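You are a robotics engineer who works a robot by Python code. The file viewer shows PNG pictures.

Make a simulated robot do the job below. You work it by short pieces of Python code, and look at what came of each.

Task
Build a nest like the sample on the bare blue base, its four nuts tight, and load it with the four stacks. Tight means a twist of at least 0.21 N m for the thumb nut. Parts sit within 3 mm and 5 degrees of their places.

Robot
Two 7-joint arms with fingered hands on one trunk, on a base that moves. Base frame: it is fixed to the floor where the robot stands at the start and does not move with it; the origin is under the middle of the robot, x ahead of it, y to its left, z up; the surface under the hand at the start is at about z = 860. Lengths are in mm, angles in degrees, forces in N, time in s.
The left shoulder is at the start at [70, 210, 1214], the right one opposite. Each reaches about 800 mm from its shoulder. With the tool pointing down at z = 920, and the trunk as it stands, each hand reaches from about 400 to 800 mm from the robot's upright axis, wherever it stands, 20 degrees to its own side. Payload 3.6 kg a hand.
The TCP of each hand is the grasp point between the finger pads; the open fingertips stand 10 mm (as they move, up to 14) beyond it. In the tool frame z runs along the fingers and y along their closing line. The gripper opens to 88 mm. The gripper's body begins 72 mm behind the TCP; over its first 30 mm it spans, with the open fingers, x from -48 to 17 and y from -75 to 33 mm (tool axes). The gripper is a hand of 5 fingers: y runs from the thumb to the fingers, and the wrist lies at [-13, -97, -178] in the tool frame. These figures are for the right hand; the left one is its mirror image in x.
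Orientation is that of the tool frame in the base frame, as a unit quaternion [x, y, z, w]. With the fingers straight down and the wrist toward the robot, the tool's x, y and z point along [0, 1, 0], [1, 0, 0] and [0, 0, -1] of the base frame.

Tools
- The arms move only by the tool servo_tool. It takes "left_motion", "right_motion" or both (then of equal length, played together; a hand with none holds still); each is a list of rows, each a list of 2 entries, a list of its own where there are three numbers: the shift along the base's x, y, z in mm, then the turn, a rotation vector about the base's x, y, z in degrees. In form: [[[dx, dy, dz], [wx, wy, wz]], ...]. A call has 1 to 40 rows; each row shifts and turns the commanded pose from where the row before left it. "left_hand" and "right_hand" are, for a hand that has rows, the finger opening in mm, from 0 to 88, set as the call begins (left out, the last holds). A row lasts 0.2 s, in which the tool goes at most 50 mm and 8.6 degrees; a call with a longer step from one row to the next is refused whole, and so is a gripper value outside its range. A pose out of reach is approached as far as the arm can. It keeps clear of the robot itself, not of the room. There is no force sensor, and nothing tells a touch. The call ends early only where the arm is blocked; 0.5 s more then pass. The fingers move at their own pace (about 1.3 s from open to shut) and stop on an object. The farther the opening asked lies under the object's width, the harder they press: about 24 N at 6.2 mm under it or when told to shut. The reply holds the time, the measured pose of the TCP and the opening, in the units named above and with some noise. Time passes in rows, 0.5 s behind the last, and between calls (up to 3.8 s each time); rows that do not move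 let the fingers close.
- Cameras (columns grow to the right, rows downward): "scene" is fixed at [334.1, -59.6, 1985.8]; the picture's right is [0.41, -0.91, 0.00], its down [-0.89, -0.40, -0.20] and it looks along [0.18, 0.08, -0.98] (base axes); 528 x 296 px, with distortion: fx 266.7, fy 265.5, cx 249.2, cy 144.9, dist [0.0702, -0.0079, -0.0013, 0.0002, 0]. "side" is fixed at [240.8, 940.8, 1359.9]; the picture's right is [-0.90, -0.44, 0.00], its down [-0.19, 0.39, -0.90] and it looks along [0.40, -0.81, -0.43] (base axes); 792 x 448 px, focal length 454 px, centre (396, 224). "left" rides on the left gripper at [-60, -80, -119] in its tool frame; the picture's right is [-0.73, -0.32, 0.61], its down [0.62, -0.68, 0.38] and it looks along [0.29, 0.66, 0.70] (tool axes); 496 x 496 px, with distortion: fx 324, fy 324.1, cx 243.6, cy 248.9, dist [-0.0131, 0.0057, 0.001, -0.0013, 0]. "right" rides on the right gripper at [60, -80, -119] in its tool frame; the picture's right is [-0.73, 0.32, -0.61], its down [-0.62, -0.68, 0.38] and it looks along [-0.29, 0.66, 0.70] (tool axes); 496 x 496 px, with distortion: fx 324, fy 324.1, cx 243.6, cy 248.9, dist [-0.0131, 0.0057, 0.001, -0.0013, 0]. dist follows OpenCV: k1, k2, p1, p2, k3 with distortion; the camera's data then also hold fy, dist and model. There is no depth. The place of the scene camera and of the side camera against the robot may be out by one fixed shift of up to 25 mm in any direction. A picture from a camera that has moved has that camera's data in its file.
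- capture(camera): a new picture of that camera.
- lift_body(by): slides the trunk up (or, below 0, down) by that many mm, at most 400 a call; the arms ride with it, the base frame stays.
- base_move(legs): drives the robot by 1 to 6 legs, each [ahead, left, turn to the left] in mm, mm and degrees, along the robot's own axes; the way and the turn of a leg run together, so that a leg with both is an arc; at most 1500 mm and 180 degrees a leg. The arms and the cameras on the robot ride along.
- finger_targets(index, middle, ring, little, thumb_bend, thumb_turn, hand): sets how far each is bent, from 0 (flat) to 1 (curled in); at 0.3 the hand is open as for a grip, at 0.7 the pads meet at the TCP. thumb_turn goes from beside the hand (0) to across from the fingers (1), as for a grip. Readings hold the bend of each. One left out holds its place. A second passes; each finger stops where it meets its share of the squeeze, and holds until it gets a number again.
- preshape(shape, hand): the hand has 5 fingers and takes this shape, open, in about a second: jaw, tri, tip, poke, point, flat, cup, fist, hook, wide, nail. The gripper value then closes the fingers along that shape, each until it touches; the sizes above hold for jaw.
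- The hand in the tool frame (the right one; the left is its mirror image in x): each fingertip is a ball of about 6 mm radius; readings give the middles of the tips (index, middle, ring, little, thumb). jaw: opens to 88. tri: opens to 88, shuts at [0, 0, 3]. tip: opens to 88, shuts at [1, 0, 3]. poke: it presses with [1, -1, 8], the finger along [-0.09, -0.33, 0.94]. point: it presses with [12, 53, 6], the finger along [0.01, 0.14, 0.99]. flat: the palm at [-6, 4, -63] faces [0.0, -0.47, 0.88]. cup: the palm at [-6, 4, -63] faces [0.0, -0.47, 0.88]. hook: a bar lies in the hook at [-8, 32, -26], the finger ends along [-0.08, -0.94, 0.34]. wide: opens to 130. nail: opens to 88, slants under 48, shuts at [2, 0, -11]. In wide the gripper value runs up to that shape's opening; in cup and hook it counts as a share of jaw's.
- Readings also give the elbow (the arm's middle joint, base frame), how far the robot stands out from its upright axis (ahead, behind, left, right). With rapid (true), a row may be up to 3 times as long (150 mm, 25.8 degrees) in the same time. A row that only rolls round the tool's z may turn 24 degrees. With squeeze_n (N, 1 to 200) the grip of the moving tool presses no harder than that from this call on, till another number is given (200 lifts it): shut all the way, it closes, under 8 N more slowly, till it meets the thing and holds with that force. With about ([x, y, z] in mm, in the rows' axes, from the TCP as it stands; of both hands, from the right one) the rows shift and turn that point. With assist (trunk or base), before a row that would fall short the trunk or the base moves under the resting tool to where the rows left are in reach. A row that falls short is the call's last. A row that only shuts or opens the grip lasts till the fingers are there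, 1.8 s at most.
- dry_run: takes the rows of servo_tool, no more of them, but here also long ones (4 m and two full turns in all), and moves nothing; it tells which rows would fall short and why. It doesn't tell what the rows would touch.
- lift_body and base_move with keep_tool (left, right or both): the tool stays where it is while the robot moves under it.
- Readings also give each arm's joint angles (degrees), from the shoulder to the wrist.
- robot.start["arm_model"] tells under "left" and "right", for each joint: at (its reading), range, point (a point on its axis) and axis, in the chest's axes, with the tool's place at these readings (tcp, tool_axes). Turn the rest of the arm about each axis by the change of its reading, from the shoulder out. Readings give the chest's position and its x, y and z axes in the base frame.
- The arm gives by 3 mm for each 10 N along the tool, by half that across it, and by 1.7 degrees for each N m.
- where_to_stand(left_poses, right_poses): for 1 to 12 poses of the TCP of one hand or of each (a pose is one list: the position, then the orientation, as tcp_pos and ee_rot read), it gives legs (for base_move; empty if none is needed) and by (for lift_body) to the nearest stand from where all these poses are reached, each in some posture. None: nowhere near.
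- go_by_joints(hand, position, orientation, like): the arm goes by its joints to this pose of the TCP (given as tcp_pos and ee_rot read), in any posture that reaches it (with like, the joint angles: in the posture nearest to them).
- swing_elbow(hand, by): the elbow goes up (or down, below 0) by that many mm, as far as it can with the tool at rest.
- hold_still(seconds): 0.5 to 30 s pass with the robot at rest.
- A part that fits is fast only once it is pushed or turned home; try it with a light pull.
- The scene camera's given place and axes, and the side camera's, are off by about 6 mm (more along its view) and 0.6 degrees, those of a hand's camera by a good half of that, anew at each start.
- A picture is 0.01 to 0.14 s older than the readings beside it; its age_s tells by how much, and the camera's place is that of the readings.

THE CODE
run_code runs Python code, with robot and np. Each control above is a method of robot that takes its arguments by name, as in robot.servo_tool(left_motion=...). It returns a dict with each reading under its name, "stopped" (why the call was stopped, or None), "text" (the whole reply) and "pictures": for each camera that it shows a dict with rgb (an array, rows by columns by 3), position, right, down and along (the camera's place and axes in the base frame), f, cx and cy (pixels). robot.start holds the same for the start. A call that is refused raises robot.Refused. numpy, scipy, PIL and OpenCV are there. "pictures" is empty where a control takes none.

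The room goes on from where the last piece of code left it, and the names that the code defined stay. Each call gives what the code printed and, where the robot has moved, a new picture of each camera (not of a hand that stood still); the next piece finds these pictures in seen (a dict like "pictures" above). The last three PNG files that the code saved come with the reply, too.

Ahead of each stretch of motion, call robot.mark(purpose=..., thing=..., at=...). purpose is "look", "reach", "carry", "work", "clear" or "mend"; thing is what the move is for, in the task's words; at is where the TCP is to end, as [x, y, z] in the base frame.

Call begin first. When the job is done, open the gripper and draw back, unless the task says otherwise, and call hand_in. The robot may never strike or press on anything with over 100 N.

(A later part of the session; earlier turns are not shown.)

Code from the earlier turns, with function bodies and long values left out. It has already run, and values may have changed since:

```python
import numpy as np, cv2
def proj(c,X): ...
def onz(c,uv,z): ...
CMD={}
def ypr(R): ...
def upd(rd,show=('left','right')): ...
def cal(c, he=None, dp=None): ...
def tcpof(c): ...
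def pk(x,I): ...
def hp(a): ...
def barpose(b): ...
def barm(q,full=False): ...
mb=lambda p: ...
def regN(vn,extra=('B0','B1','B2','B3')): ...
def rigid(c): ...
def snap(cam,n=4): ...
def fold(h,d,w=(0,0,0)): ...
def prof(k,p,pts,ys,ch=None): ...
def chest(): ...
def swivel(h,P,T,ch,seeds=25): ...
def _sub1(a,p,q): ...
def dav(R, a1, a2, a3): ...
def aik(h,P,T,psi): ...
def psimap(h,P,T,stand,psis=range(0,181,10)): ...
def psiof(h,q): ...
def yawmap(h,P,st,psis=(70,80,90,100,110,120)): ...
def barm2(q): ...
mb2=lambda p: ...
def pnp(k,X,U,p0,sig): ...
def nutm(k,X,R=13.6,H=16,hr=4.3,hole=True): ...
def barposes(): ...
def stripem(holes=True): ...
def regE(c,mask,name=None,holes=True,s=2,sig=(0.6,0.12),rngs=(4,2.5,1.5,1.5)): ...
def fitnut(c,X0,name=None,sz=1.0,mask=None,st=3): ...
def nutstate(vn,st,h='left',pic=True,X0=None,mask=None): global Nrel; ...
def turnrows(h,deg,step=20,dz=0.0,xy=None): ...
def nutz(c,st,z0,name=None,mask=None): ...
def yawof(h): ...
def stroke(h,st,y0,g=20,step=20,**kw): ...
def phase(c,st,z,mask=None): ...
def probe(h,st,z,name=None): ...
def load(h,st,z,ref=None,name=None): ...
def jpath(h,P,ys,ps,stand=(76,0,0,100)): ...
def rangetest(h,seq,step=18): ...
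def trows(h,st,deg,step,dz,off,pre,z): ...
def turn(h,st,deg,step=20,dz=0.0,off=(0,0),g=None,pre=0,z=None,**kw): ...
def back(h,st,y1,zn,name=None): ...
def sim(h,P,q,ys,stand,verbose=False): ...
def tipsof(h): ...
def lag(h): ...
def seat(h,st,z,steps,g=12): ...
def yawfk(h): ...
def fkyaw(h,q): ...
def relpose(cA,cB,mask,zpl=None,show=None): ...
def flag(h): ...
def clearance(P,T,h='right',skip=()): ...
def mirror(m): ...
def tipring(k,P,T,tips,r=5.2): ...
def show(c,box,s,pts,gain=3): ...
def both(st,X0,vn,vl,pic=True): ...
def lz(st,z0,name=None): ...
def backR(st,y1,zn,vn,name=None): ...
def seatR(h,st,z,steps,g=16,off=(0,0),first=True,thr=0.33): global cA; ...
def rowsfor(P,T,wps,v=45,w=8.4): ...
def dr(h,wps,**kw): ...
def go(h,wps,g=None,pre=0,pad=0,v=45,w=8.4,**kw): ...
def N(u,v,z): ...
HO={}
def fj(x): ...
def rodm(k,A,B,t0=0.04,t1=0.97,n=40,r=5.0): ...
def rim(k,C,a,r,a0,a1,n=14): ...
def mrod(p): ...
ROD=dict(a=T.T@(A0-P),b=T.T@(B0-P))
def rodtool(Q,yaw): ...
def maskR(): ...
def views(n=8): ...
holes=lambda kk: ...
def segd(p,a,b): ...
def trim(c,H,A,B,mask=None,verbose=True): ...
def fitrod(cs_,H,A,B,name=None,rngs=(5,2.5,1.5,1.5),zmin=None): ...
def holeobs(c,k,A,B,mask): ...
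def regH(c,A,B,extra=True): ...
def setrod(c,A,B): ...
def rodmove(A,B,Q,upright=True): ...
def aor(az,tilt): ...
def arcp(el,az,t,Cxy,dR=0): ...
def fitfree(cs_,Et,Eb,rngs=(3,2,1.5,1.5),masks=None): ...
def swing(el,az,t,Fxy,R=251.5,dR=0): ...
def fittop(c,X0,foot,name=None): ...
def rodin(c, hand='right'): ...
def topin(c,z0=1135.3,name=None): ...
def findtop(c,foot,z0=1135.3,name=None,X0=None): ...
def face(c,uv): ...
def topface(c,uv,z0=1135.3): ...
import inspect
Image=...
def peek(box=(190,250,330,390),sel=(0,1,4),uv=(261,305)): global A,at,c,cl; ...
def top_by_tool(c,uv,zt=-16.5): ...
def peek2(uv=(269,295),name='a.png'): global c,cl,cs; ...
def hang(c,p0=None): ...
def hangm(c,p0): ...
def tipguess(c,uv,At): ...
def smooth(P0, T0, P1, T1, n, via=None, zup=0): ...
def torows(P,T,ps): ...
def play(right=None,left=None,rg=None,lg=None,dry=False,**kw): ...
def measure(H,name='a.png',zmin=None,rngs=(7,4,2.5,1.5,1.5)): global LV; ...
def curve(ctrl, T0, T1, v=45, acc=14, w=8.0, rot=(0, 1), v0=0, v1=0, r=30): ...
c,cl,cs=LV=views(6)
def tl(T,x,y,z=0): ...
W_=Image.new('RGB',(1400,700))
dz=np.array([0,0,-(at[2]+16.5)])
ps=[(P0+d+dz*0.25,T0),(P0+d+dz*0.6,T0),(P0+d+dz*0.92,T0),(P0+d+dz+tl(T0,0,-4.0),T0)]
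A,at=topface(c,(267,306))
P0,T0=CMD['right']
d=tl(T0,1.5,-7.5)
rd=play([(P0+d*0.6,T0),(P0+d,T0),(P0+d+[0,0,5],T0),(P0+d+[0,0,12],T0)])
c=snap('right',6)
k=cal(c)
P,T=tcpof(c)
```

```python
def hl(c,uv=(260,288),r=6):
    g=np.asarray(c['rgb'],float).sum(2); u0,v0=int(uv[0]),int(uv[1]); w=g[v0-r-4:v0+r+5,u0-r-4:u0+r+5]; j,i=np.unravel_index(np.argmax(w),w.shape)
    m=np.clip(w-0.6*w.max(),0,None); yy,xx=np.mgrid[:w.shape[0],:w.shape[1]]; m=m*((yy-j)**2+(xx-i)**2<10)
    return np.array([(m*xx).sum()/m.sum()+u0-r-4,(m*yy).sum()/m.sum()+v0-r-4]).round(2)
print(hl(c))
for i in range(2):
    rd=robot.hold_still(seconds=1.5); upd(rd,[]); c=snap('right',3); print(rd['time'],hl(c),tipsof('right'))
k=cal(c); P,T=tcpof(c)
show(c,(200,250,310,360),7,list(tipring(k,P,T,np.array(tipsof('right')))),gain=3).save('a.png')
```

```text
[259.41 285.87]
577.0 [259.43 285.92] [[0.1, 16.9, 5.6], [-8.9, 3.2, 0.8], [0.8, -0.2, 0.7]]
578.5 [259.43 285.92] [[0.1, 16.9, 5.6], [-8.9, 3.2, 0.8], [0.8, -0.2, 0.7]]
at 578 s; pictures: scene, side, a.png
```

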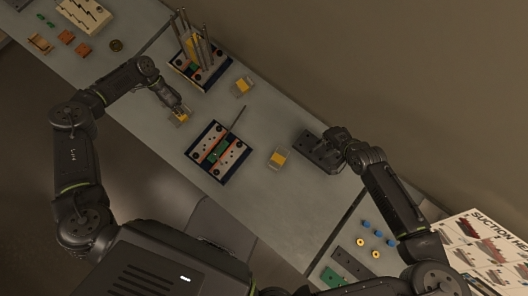

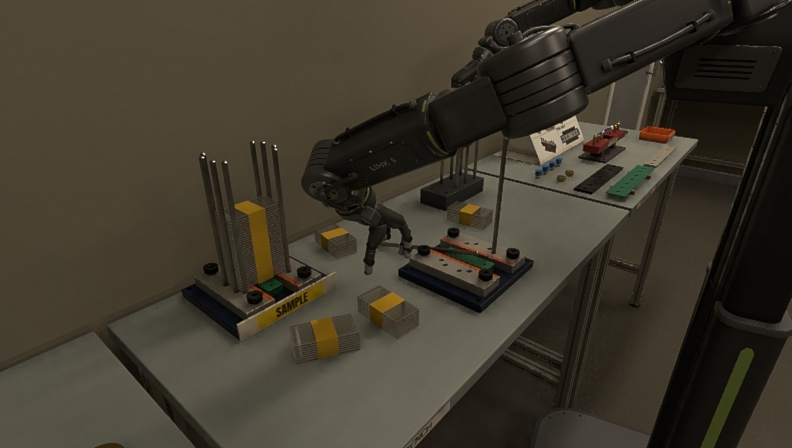

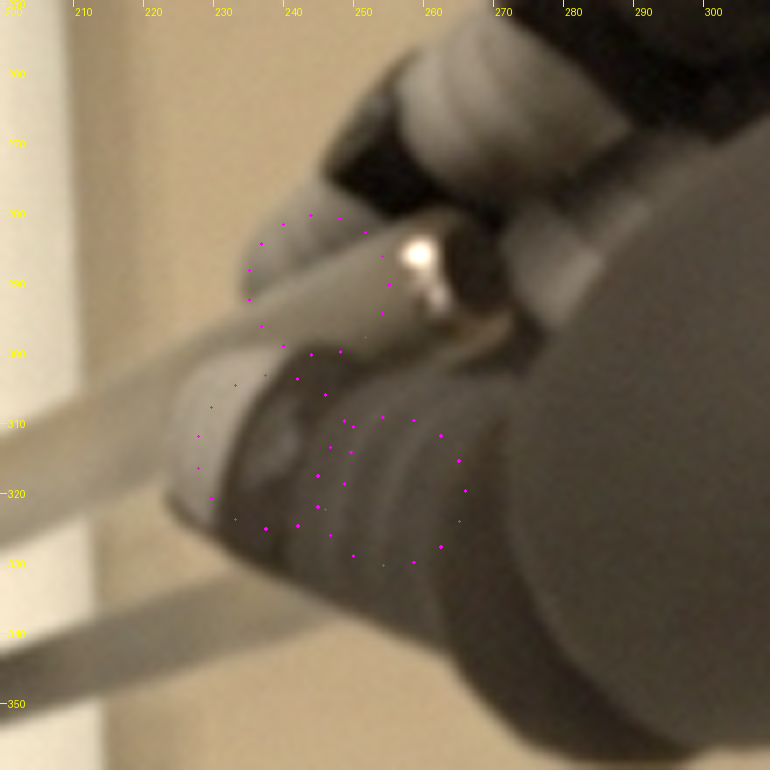

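```python
robot.mark(purpose='carry',thing='rod',at=[445,78,1128])
P0,T0=CMD['right']
rd=play([(P0+[0,0,6],T0),(P0+[0,0,15],T0),(P0+[0,0,21],T0)])
c=snap('right',3); h1=hl(c); print(h1,tipsof('right'))
if np.linalg.norm(h1-[259.43,285.92])<1.5:
    P0,T0=CMD['right']
    rd=play([(P0+[0,0,6],T0),(P0+[0,0,16],T0),(P0+[0,0,23],T0)])
    c=snap('right',4); h1=hl(c); print(h1,tipsof('right'))
k=cal(c); P,T=tcpof(c)
W_=Image.new('RGB',(1400,770)); W_.paste(show(c,(40,280,240,480),3,[],gain=3),(0,0)); W_.paste(show(c,(200,250,310,360),7,list(tipring(k,P,T,np.array(tipsof('right')))),gain=3),(620,0)); W_.save('b.png')
```

```text
t=579.6 right pos [ 619.6 -226.9 1152. ] ypr [45.18  0.11  0.04] gap 2.6 err [-1.2  1.7  1.3] rot [ 0.11 -0.04  0.18]
[259.49 285.72] [[0.1, 16.9, 5.6], [-8.9, 3.2, 0.8], [0.8, -0.2, 0.7]]
t=580.7 right pos [ 619.5 -226.9 1175.7] ypr [45.18  0.15 -0.06] gap 2.4 err [-1.3  1.7  2. ] rot [ 0.06 -0.15  0.18]
[262.85 282.36] [[-0.2, 18.1, 5.3], [-9.8, 13.0, 5.2], [1.1, 0.6, 0.3]]
at 581 s; pictures: scene, right, side, b.png
```

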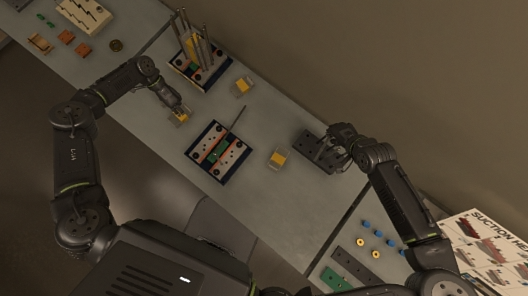

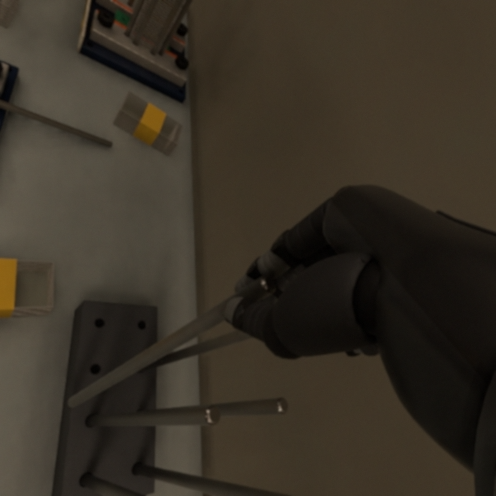

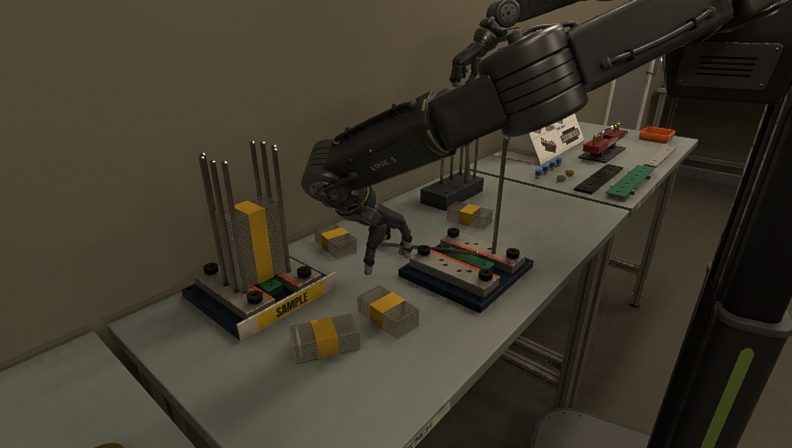

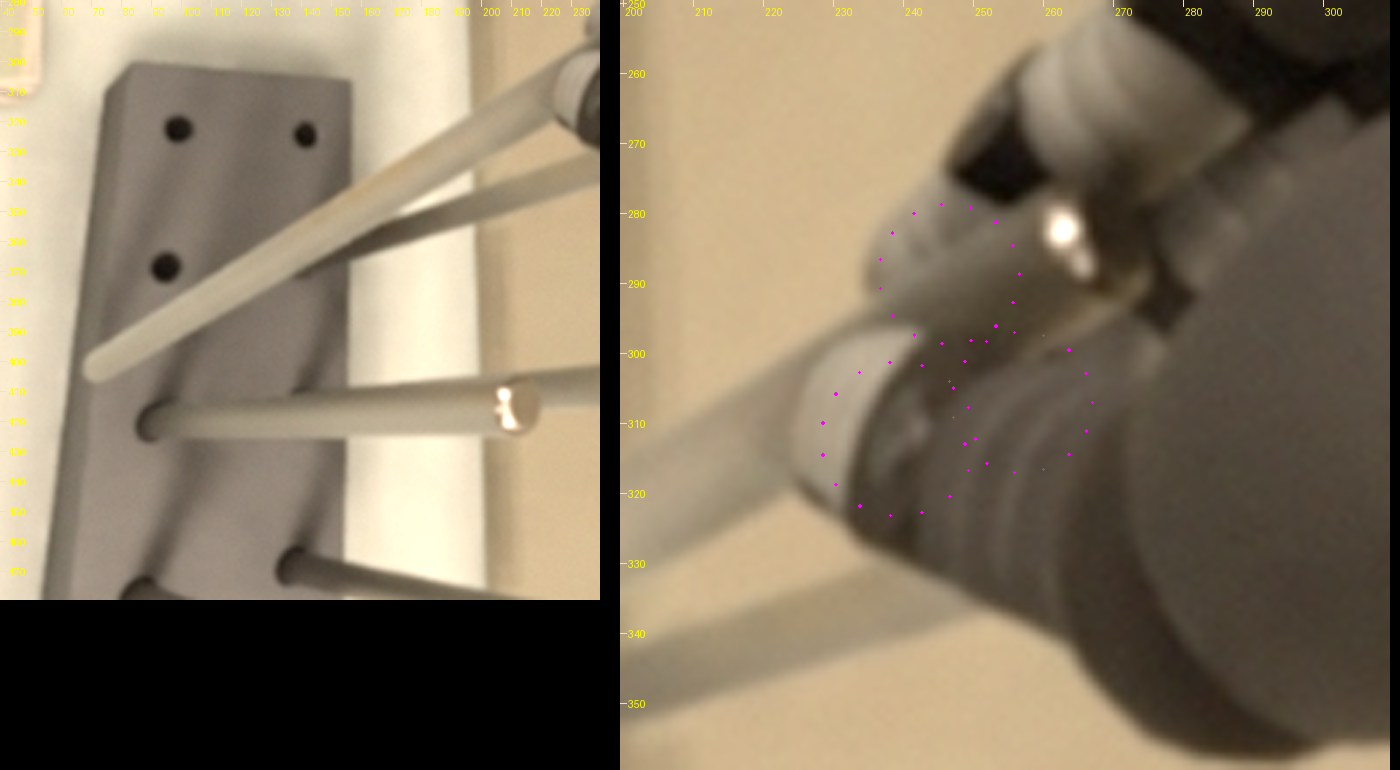

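```python
c=snap('right',4); print(hl(c))
k=cal(c); P,T=tcpof(c); At=T.T@(onz(k,np.array([269.5,284.5]),P[2]+16.0)-P); Bt=tipguess(c,np.array([72.5,402.]),At); print(At,Bt)
r1=hangm(c,[*At[:2],*Bt[:2]]); print(r1[0],r1[2])
cs=snap('side',4); ks=cal(cs)
pts=[proj(ks,P+T@(At+(Bt-At)*t)) for t in (0.3,0.6,0.8,1)]
show(cs,(420,120,520,220),7,pts,gain=2.5).save('a.png')
```

```text
[262.86 282.35]
[  0.48  11.86 -15.98] [  0.79 -29.18 250.37]
[  0.94  12.07   1.28 -29.11] (70, 0.2)
at 581 s; pictures: a.png
```

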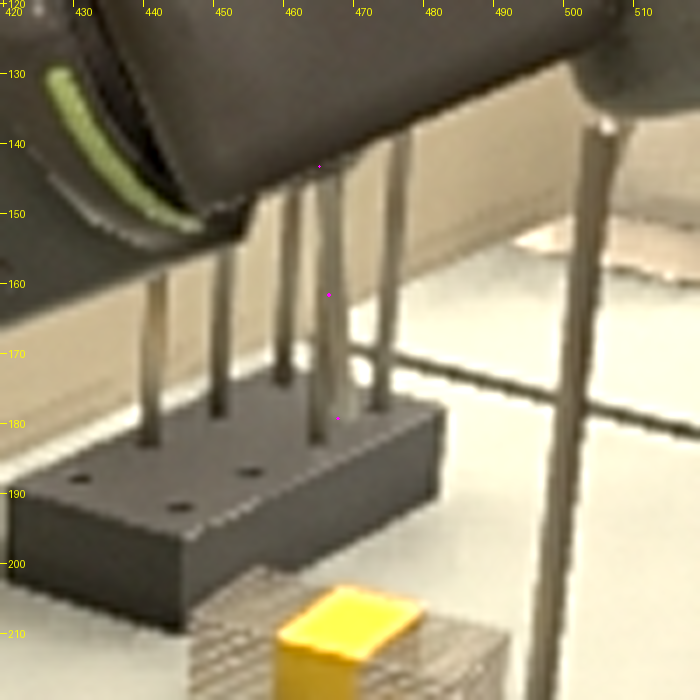

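```python
def setab(p,extra=1.0):
    a=np.array([p[2]-p[0],p[3]-p[1],0.])*extra; a[2]=np.sqrt(269.5**2-a@a); t=np.array([p[0],p[1],-16.0]); ROD.update(a=t,b=t+a)
setab(r1[0],1.25)
H=HO['Rne']
P1,T1=rodtool(H+[6,-11,11],42); print(P1,ypr(T1))
P0,T0=CMD['right']
R_=curve([P0,P0+[-20,35,6],P1+[35,-60,12],P1],T0,T1,v=30,acc=5,rot=(0,0.6),r=60)
print(len(R_),[(Q+R@ROD['b']).round(0).tolist() for Q,R in R_])
robot.mark(purpose='carry',thing='rod',at=P1.round(0).tolist())
rd=play(R_); print(tipsof('right'))
c=snap('right',4); print(hl(c))
k=cal(c); P,T=tcpof(c)
W_=Image.new('RGB',(1400,770)); W_.paste(show(c,(20,280,220,496),3,[proj(k,P+T@ROD['b'])],gain=3),(0,0)); W_.paste(show(c,(200,250,310,360),7,list(tipring(k,P,T,np.array(tipsof('right')))),gain=3),(620,0)); W_.save('b.png')
```

```text
[ 445.37   60.2  1160.29] [41.99 11.01 -0.09]
17 [[591.0, -252.0, 926.0], [588.0, -243.0, 926.0], [584.0, -230.0, 927.0], [577.0, -211.0, 928.0], [569.0, -187.0, 928.0], [559.0, -158.0, 927.0], [548.0, -128.0, 926.0], [538.0, -98.0, 924.0], [527.0, -68.0, 923.0], [515.0, -40.0, 923.0], [500.0, -14.0, 921.0], [485.0, 10.0, 918.0], [473.0, 30.0, 916.0], [464.0, 45.0, 913.0], [457.0, 57.0, 911.0], [453.0, 64.0, 909.0], [451.0, 67.0, 909.0]]
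t=585.4 right pos [ 444.5   60.6 1162.5] ypr [42.23 11.05 -0.  ] gap 2.3 err [-0.9  0.4  2.2] rot [0.09 0.03 0.24]
[[-0.2, 18.1, 5.3], [-9.4, 13.9, 6.4], [1.1, 0.6, 0.3]]
[263.38 281.6 ]
at 585 s; pictures: scene, right, side, b.png
```

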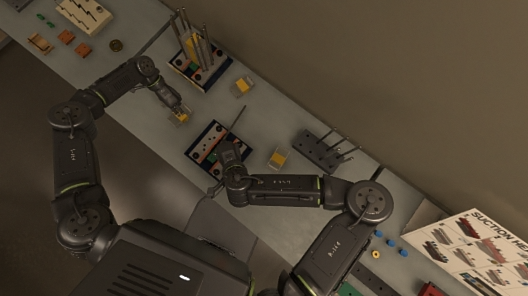

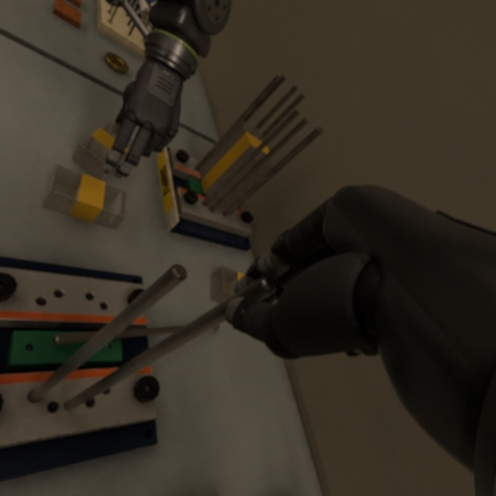

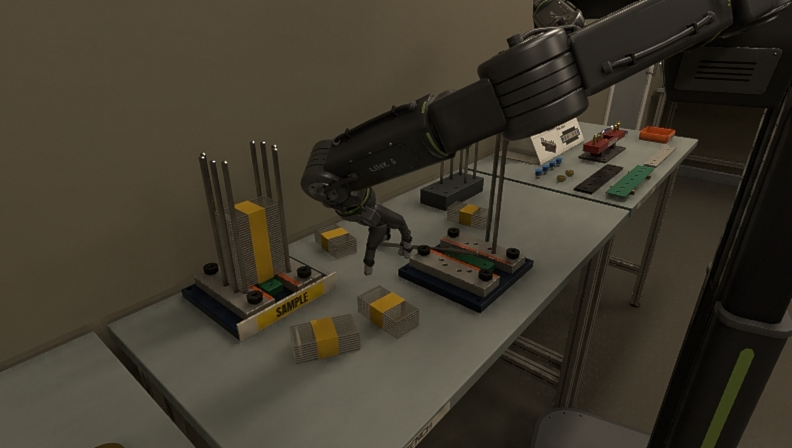

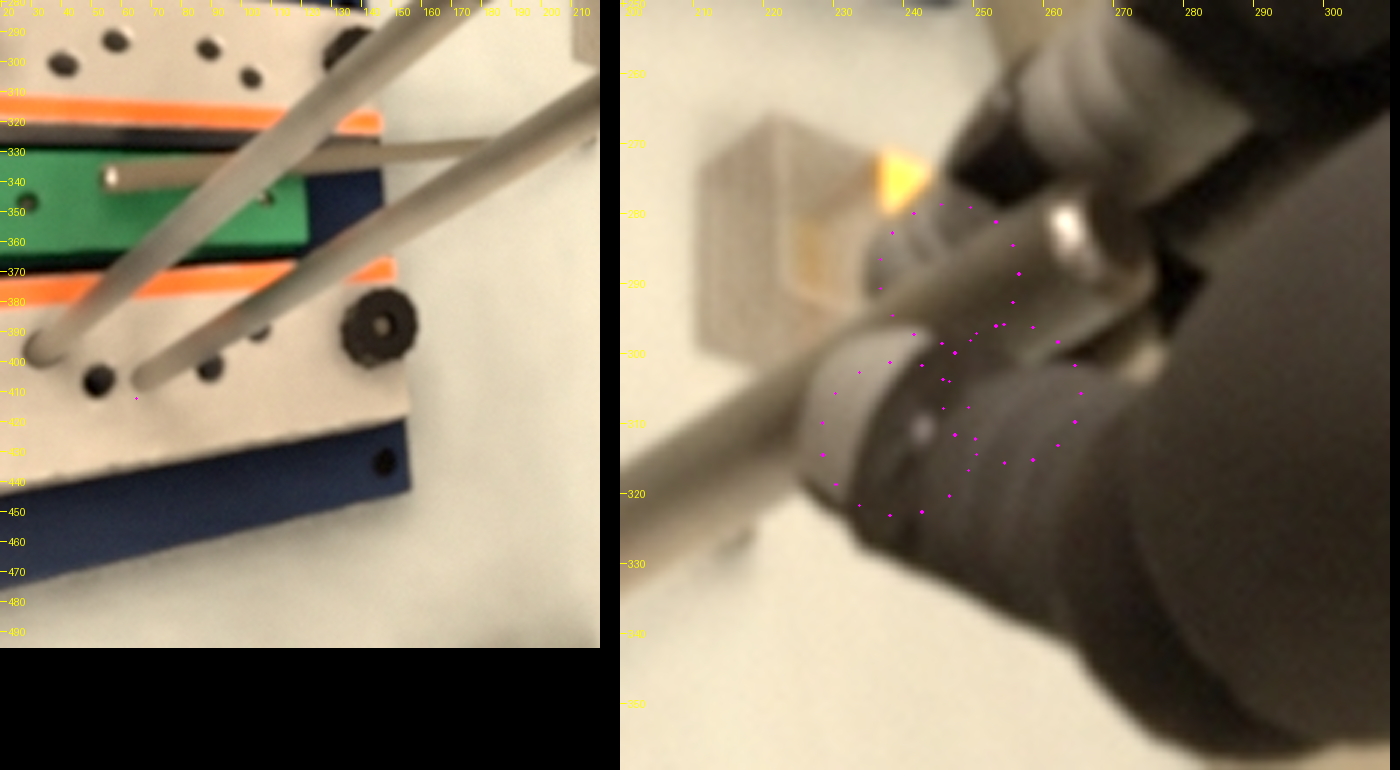

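```python
src=inspect.getsource(fitrod).replace("a_,b_=proj(k,HO[n]+[0,0,160]),proj(k,HO[n]); a2=proj(k,HO[n]+[0,0,250])","ln=np.r_[LEAN.get(n,np.zeros(3))[:2],249]; a_,b_=proj(k,HO[n]+ln*0.64),proj(k,HO[n]); a2=proj(k,HO[n]+ln)")
FITSRC=src; exec(src)
k=cal(c); P,T=tcpof(c); At=T.T@(onz(k,np.array([269.8,283.7]),P[2]+16.0*0.98+12*0.19)-P); Bt=tipguess(c,np.array([68,405.]),At); print(At,Bt)
ROD.update(a=At,b=Bt)
A,B=measure(H,rngs=(4,2.5,1.5,1.5))
```

```text
[  0.42  12.46 -15.87] [  2.81 -33.1  249.74]
  regE dp [-0.84 -0.43  0.22  0.16  0.08  0.14] n 240 med 0.49 |  regE dp [-0.81 -2.09 -2.69 -0.1  -0.04  0.01] n 227 med 0.29 |
   regH [-0.2   0.37 -1.12  0.08  0.08  0.02] 7 rms [0.19 0.24]
   trim right [0.01 0.16] 5 [0.16 0.15]
   trim left [-0.1   0.11] 6 [0.24 0.19]
   trim side [0.24 0.02] 6 [0.15 0.2 ]
  ROD tip-hole [ 8.27 -6.16 12.94] top-hole [  6.36  -9.94 282.09] tilt [-0.41 -0.8 ] L 269.2 [('right', 127, 0.5), ('left', 125, 0.3), ('side', 79, 0.17)]
   in tool [  1.3  13.7 -16.3] [  2.4 -33.9 248.6] [[-0.2, 18.1, 5.3], [-9.4, 13.9, 6.4], [1.1, 0.6, 0.3]]
at 585 s; pictures: a.png
```

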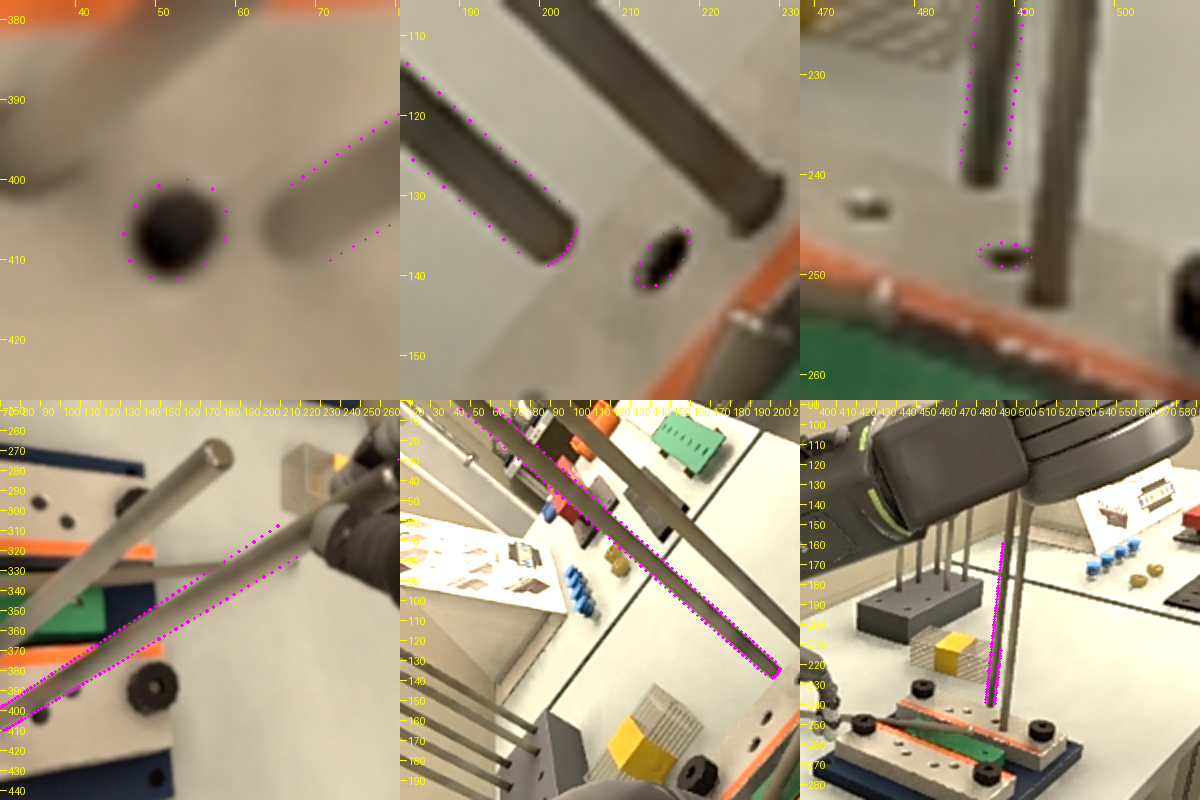

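```python
P1,T1=rodmove(A,B,H+[0,0,5.0])
rd=play(smooth(*CMD['right'],P1,T1,4))
A,B=measure(H,rngs=(4,2.5,1.5,1.5))
```

```text
t=586.6 right pos [ 437.5   71.4 1155.1] ypr [41.72 10.36 -0.39] gap 2.3 err [-1.4  1.5  2.6] rot [ 0.15 -0.12 -0.27]
  regE dp [-1.57 -1.73  0.53  0.09  0.12  0.05] n 248 med 0.41 |  regE dp [-0.66 -2.02 -2.55 -0.09 -0.04 -0.03] n 229 med 0.3 |
   regH [-0.45 -0.88 -1.59  0.02  0.09  0.07] 8 rms [0.27 0.22]
   trim right [0.03 0.09] 6 [0.28 0.12]
   trim left [ 0.05 -0.06] 5 [0.13 0.17]
   trim side [0.25 0.03] 6 [0.16 0.21]
  ROD tip-hole [-2.79  2.41  4.26] top-hole [ -0.66   0.4  273.88] tilt [ 0.45 -0.43] L 269.6 [('right', 125, 0.6), ('left', 99, 0.3), ('side', 60, 0.15)]
   in tool [  1.1  13.1 -16.5] [  5.3 -35.1 248.7] [[-0.2, 18.1, 5.3], [-9.4, 13.9, 6.4], [1.1, 0.6, 0.3]]
at 587 s; pictures: scene, right, side, a.png
```

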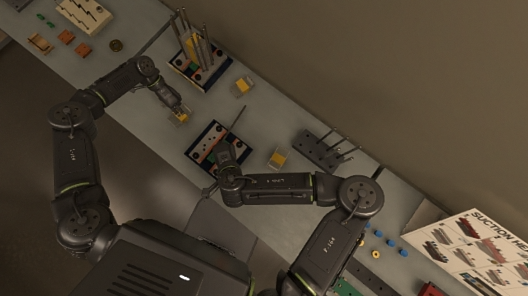

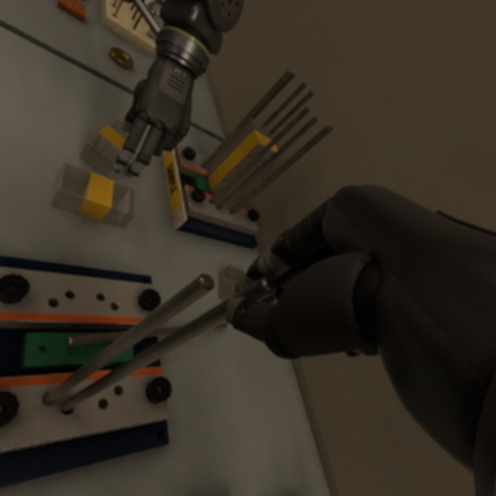

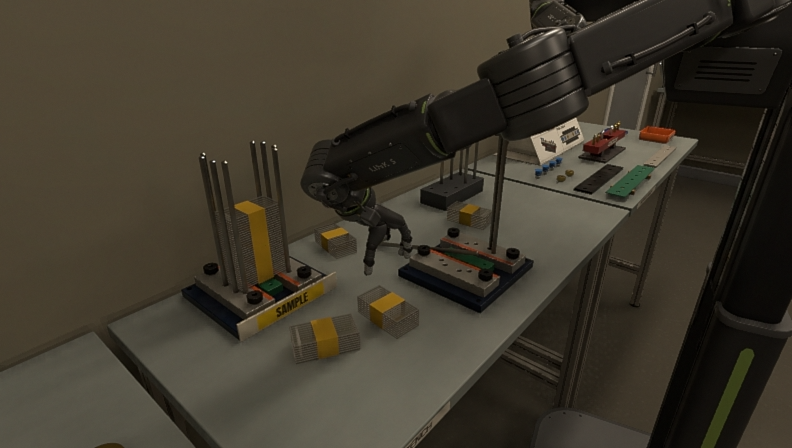

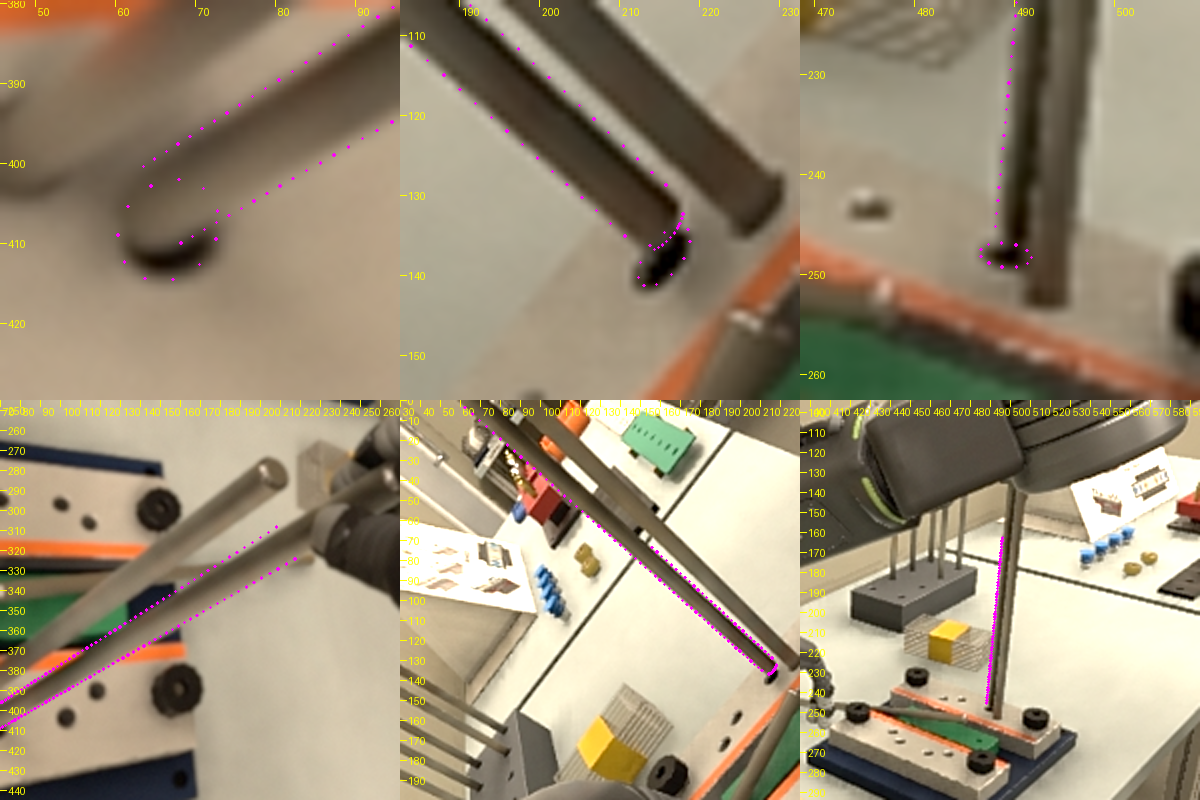

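```python
P1,T1=rodmove(A,B,H+[0,0,4.0],upright=False)
rd=play(smooth(*CMD['right'],P1,T1,3))
def fixL(A,B,zt):
    # keep the fitted line; take the foot at the known length from the top
    a=(B-A)/np.linalg.norm(B-A); return A,A+a*269.5
A,B=measure(H,rngs=(3,2,1.5,1.5))
```

```text
t=587.4 right pos [ 440.2   69.5 1153.1] ypr [41.62 10.35 -0.38] gap 2.3 err [-1.5  2.   0.8] rot [ 0.15 -0.11 -0.37]
  regE dp [-0.91 -2.72  1.32  0.05  0.08 -0.1 ] n 247 med 0.41 |  regE dp [-0.68 -2.2  -2.63 -0.09 -0.02 -0.02] n 227 med 0.3 |
   regH [ 0.16 -2.32 -0.58  0.05  0.08 -0.06] 7 rms [0.21 0.21]
   trim right [0.   0.04] 5 [0.23 0.09]
   trim left [ 0.06 -0.07] 5 [0.14 0.19]
   trim side [0.24 0.02] 6 [0.14 0.2 ]
  ROD tip-hole [ 3.18 -1.99  2.08] top-hole [  1.93  -2.17 271.99] tilt [-0.27 -0.04] L 269.9 [('right', 125, 0.59), ('left', 126, 0.3), ('side', 60, 0.17)]
   in tool [  1.1  13.9 -15.6] [  1.4 -33.6 250. ] [[-0.2, 18.1, 5.3], [-9.4, 13.9, 6.4], [1.1, 0.6, 0.3]]
at 587 s; pictures: scene, side, a.png
```

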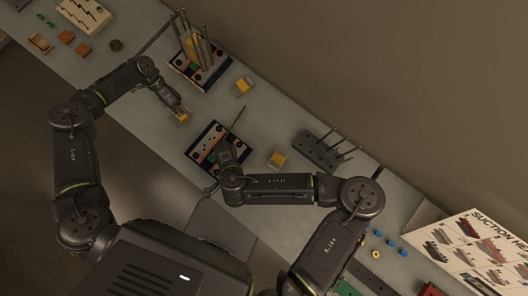

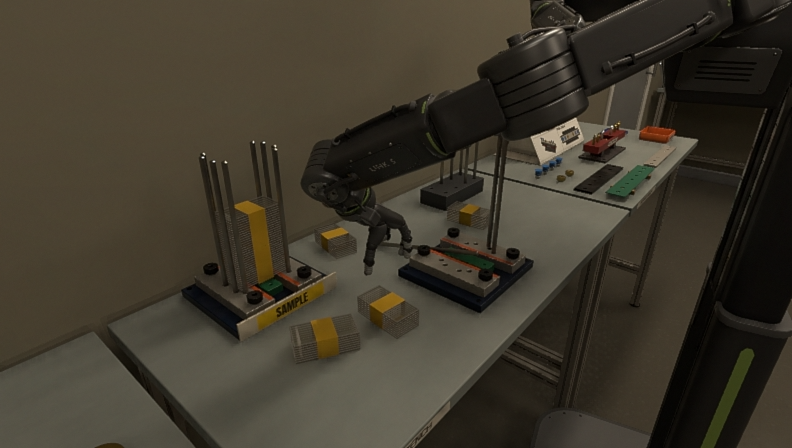

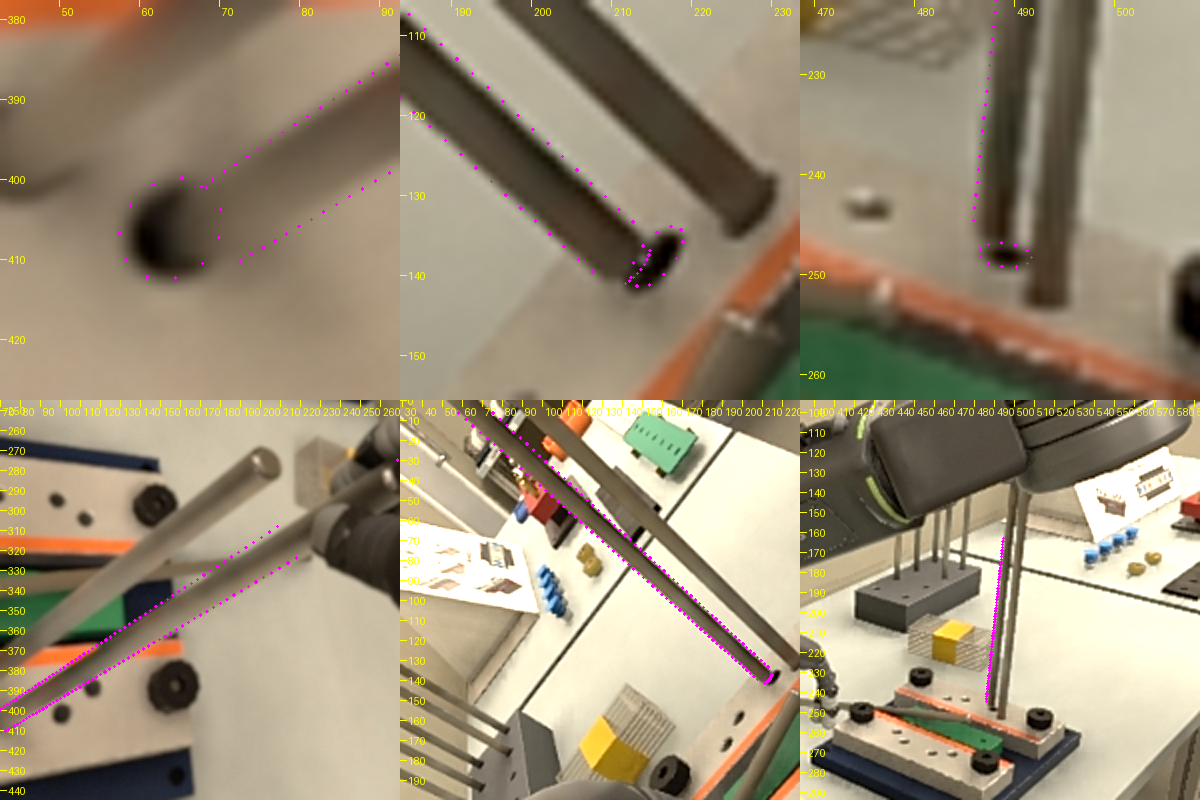

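```python
def tipx(c):
    r=hangm(c,[*ROD['a'][:2],*ROD['b'][:2]]); return r[0].round(2)
print(tipx(LV[0]))
for i in range(3):
    rd=robot.hold_still(seconds=0.5); upd(rd,[]); c=snap('right',2); print(rd['time'],tipx(c),hl(c))
A,B=measure(H,rngs=(4,2,1.5,1.5))
```

```text
[  1.08  14.04   1.56 -34.02]
587.9 [  0.81  13.92   2.97 -34.09] [263.36 281.67]
588.4 [  0.72  13.86   3.84 -33.75] [263.7  282.39]
588.9 [  0.84  13.94   5.52 -36.32] [263.71 282.3 ]
  regE dp [-0.97 -2.99  1.75  0.06  0.1  -0.1 ] n 244 med 0.4 |  regE dp [-0.72 -2.08 -2.58 -0.09 -0.02 -0.02] n 226 med 0.3 |
   regH [-0.16 -2.88  0.34  0.07  0.1  -0.07] 6 rms [0.23 0.14]
   trim right [ 0.03 -0.01] 4 [0.22 0.06]
   trim left [ 0.05 -0.05] 5 [0.14 0.17]
   trim side [0.26 0.03] 6 [0.16 0.2 ]
  ROD tip-hole [ 1.6  -0.04 -0.73] top-hole [  2.62  -2.56 272.82] tilt [ 0.21 -0.53] L 273.6 [('right', 124, 0.59), ('left', 128, 0.3), ('side', 60, 0.17)]
   in tool [  0.4  14.2 -15.2] [  3.9 -34.1 254. ] [[-0.2, 18.1, 5.3], [-9.4, 13.9, 6.4], [1.1, 0.6, 0.3]]
at 589 s; pictures: scene, side, a.png
```

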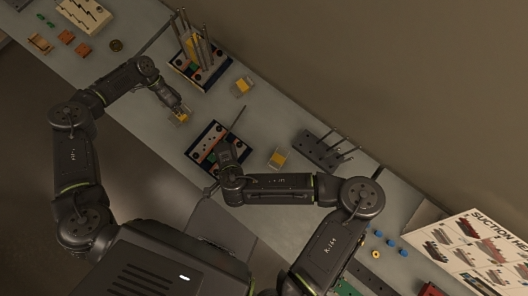

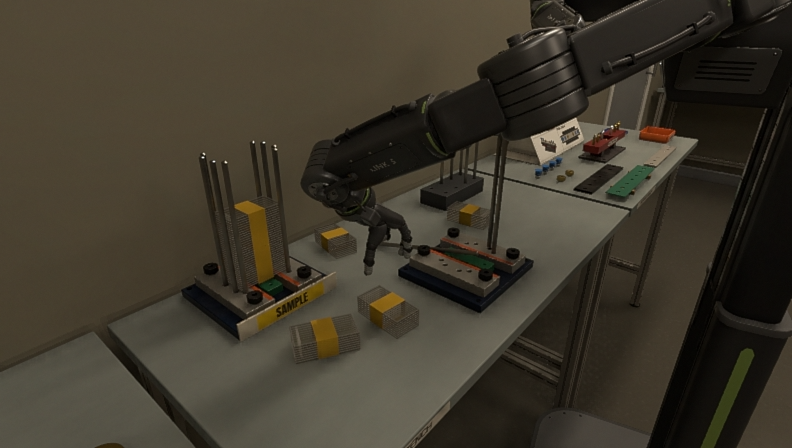

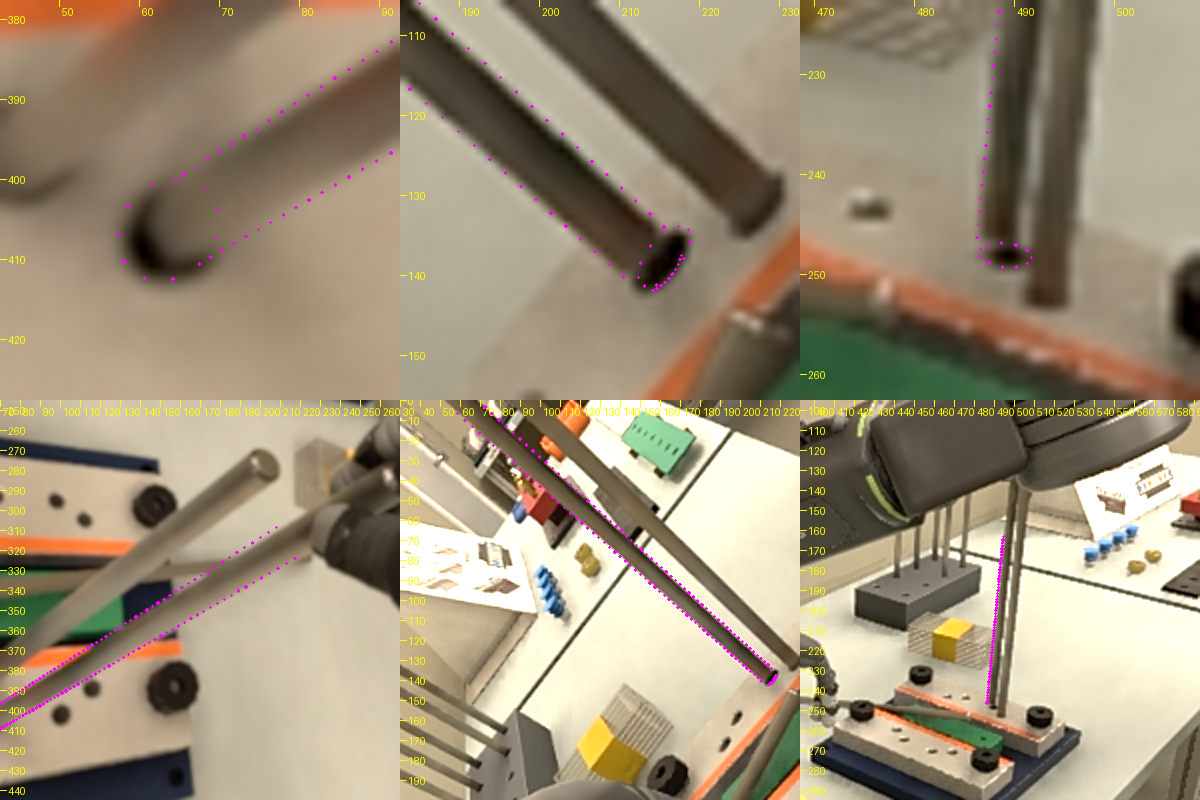

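```python
ROD['b']=ROD['a']+(ROD['b']-ROD['a'])/np.linalg.norm(ROD['b']-ROD['a'])*269.5
P0,T0=CMD['right']; d=np.array([-1.6,0.2,0])
ps=[(P0+d*i/4+[0,0,-0.3*i],T0) for i in (1,2,3,4)]+[(P0+d+[0,0,-z],T0) for z in (3,5,7.5)]
rd=play(ps); print(tipsof('right'))
A,B=measure(H,zmin=H[2]+2,rngs=(4,2,1.5,1.5)); print(hl(LV[0]))
```

```text
t=590.7 right pos [ 437.7   69.2 1147.2] ypr [41.62 10.35 -0.38] gap 0.2 err [-2.4  1.5  2.4] rot [ 0.15 -0.11 -0.37]
[[0.4, 15.3, 5.1], [-9.4, 13.9, 6.4], [-0.1, 2.7, 0.5]]
  regE dp [-1.62 -1.26  0.92  0.15  0.12  0.02] n 247 med 0.39 |  regE dp [-0.69 -2.05 -2.65 -0.1  -0.02 -0.02] n 226 med 0.3 |
   regH [-0.59 -0.18 -1.63  0.08  0.12 -0.02] 7 rms [0.14 0.2 ]
   trim right [0.03 0.07] 5 [0.15 0.12]
   trim left [ 0.06 -0.06] 5 [0.11 0.16]
   trim side [0.3  0.03] 6 [0.18 0.2 ]
  ROD tip-hole [ 0.42 -0.32 -4.75] top-hole [  0.8   -2.22 264.75] tilt [ 0.08 -0.4 ] L 269.5 [('right', 126, 0.6), ('left', 119, 0.31), ('side', 60, 0.16)]
   in tool [  0.7  14.  -15.3] [  3.5 -33.2 250. ] [[0.4, 15.3, 5.1], [-9.4, 13.9, 6.4], [-0.1, 2.7, 0.5]]
[263.   282.51]
at 591 s; pictures: scene, right, side, a.png
```

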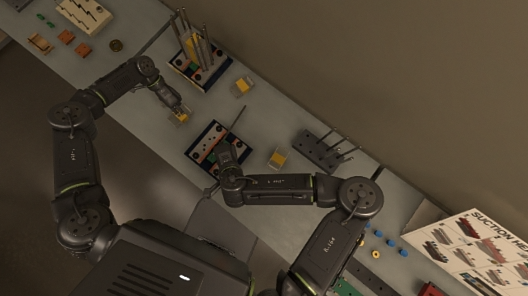

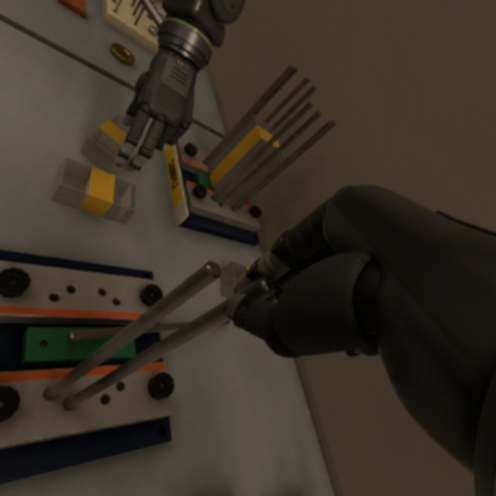

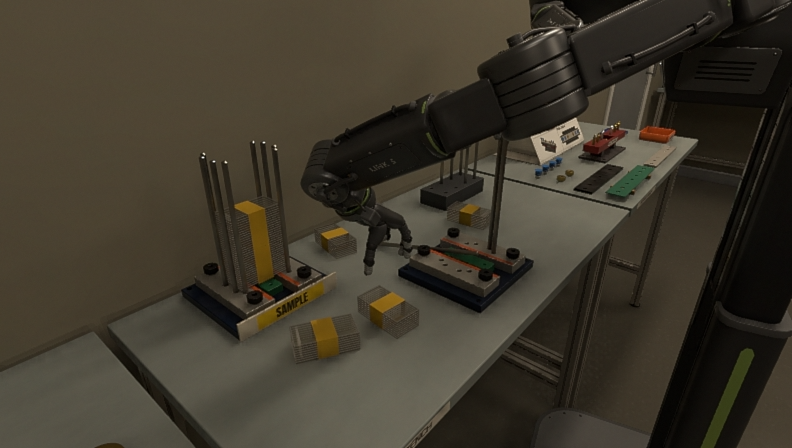

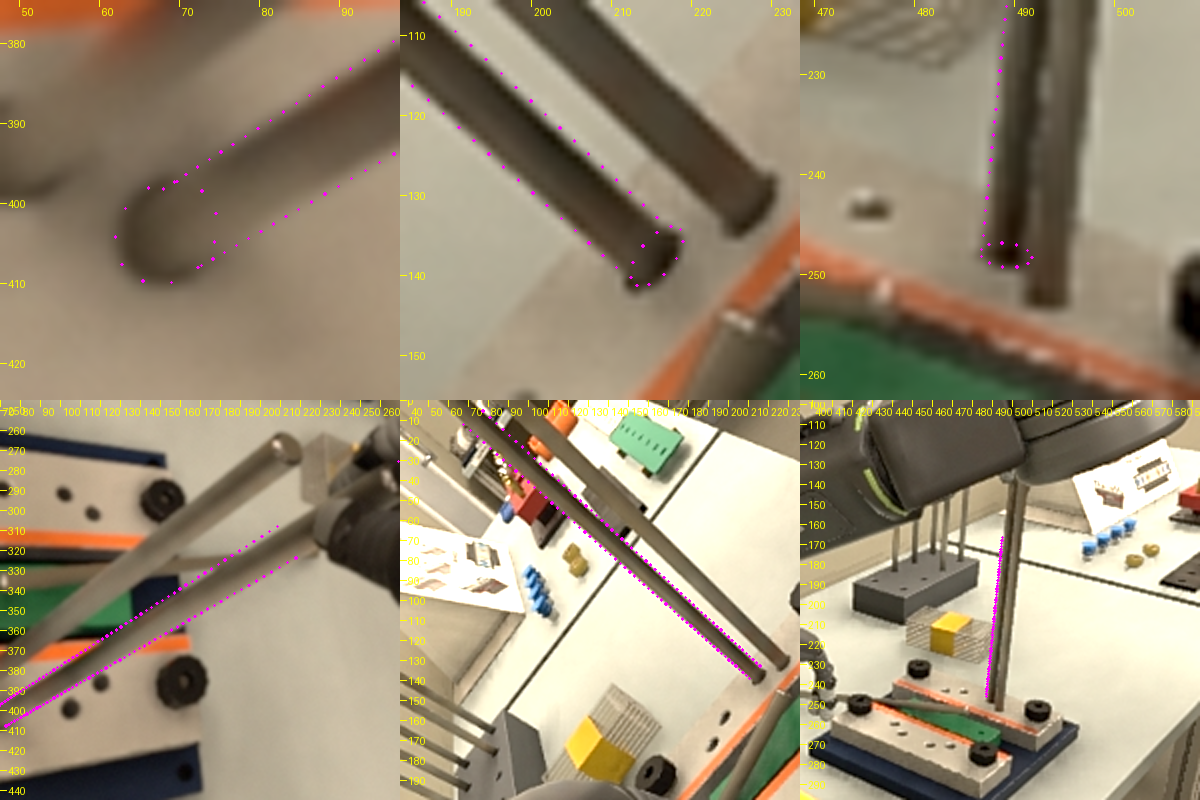

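```python
P0,T0=CMD['right']; d=np.r_[(H-A)[:2],0]; dz=-(A[2]-H[2]-249.2)+0.3
rd=play([(P0+d*0.6+[0,0,dz*0.25],T0),(P0+d+[0,0,dz*0.6],T0),(P0+d+[0,0,dz*0.9],T0),(P0+d+[0,0,dz],T0)])
c=snap('right',3); print(hl(c))
robot.mark(purpose='clear',thing='rod',at=(P0+[5,5,15]).round(0).tolist())
rd=robot.finger_targets(thumb_bend=0.6,hand='right'); upd(rd,['right']); print(rd['right_bend'],tipsof('right'))
c=snap('right',4); k=cal(c); P,T=tcpof(c)
show(c,(200,250,310,360),7,list(tipring(k,P,T,np.array(tipsof('right'))))+[proj(k,H+[0,0,249.2])],gain=3).save('a.png')
```

```text
t=592.0 right pos [ 437.3   70.2 1131.7] ypr [41.62 10.35 -0.38] gap 0.2 err [-2.   0.3  2.2] rot [ 0.15 -0.11 -0.37]
[262.88 282.46]
t=593.0 right pos [ 437.2   70.2 1132. ] ypr [41.73 10.46 -0.34] gap 19.0 err [-2.1  0.3  2.5] rot [ 0.25 -0.17 -0.26]
[0.57, 0.69, 0.95, 0.96, 0.6, 1.0] [[0.2, 17.5, 4.9], [-9.8, 6.8, 3.0], [-2.2, -17.0, 1.9]]
at 593 s; pictures: scene, right, side, a.png
```

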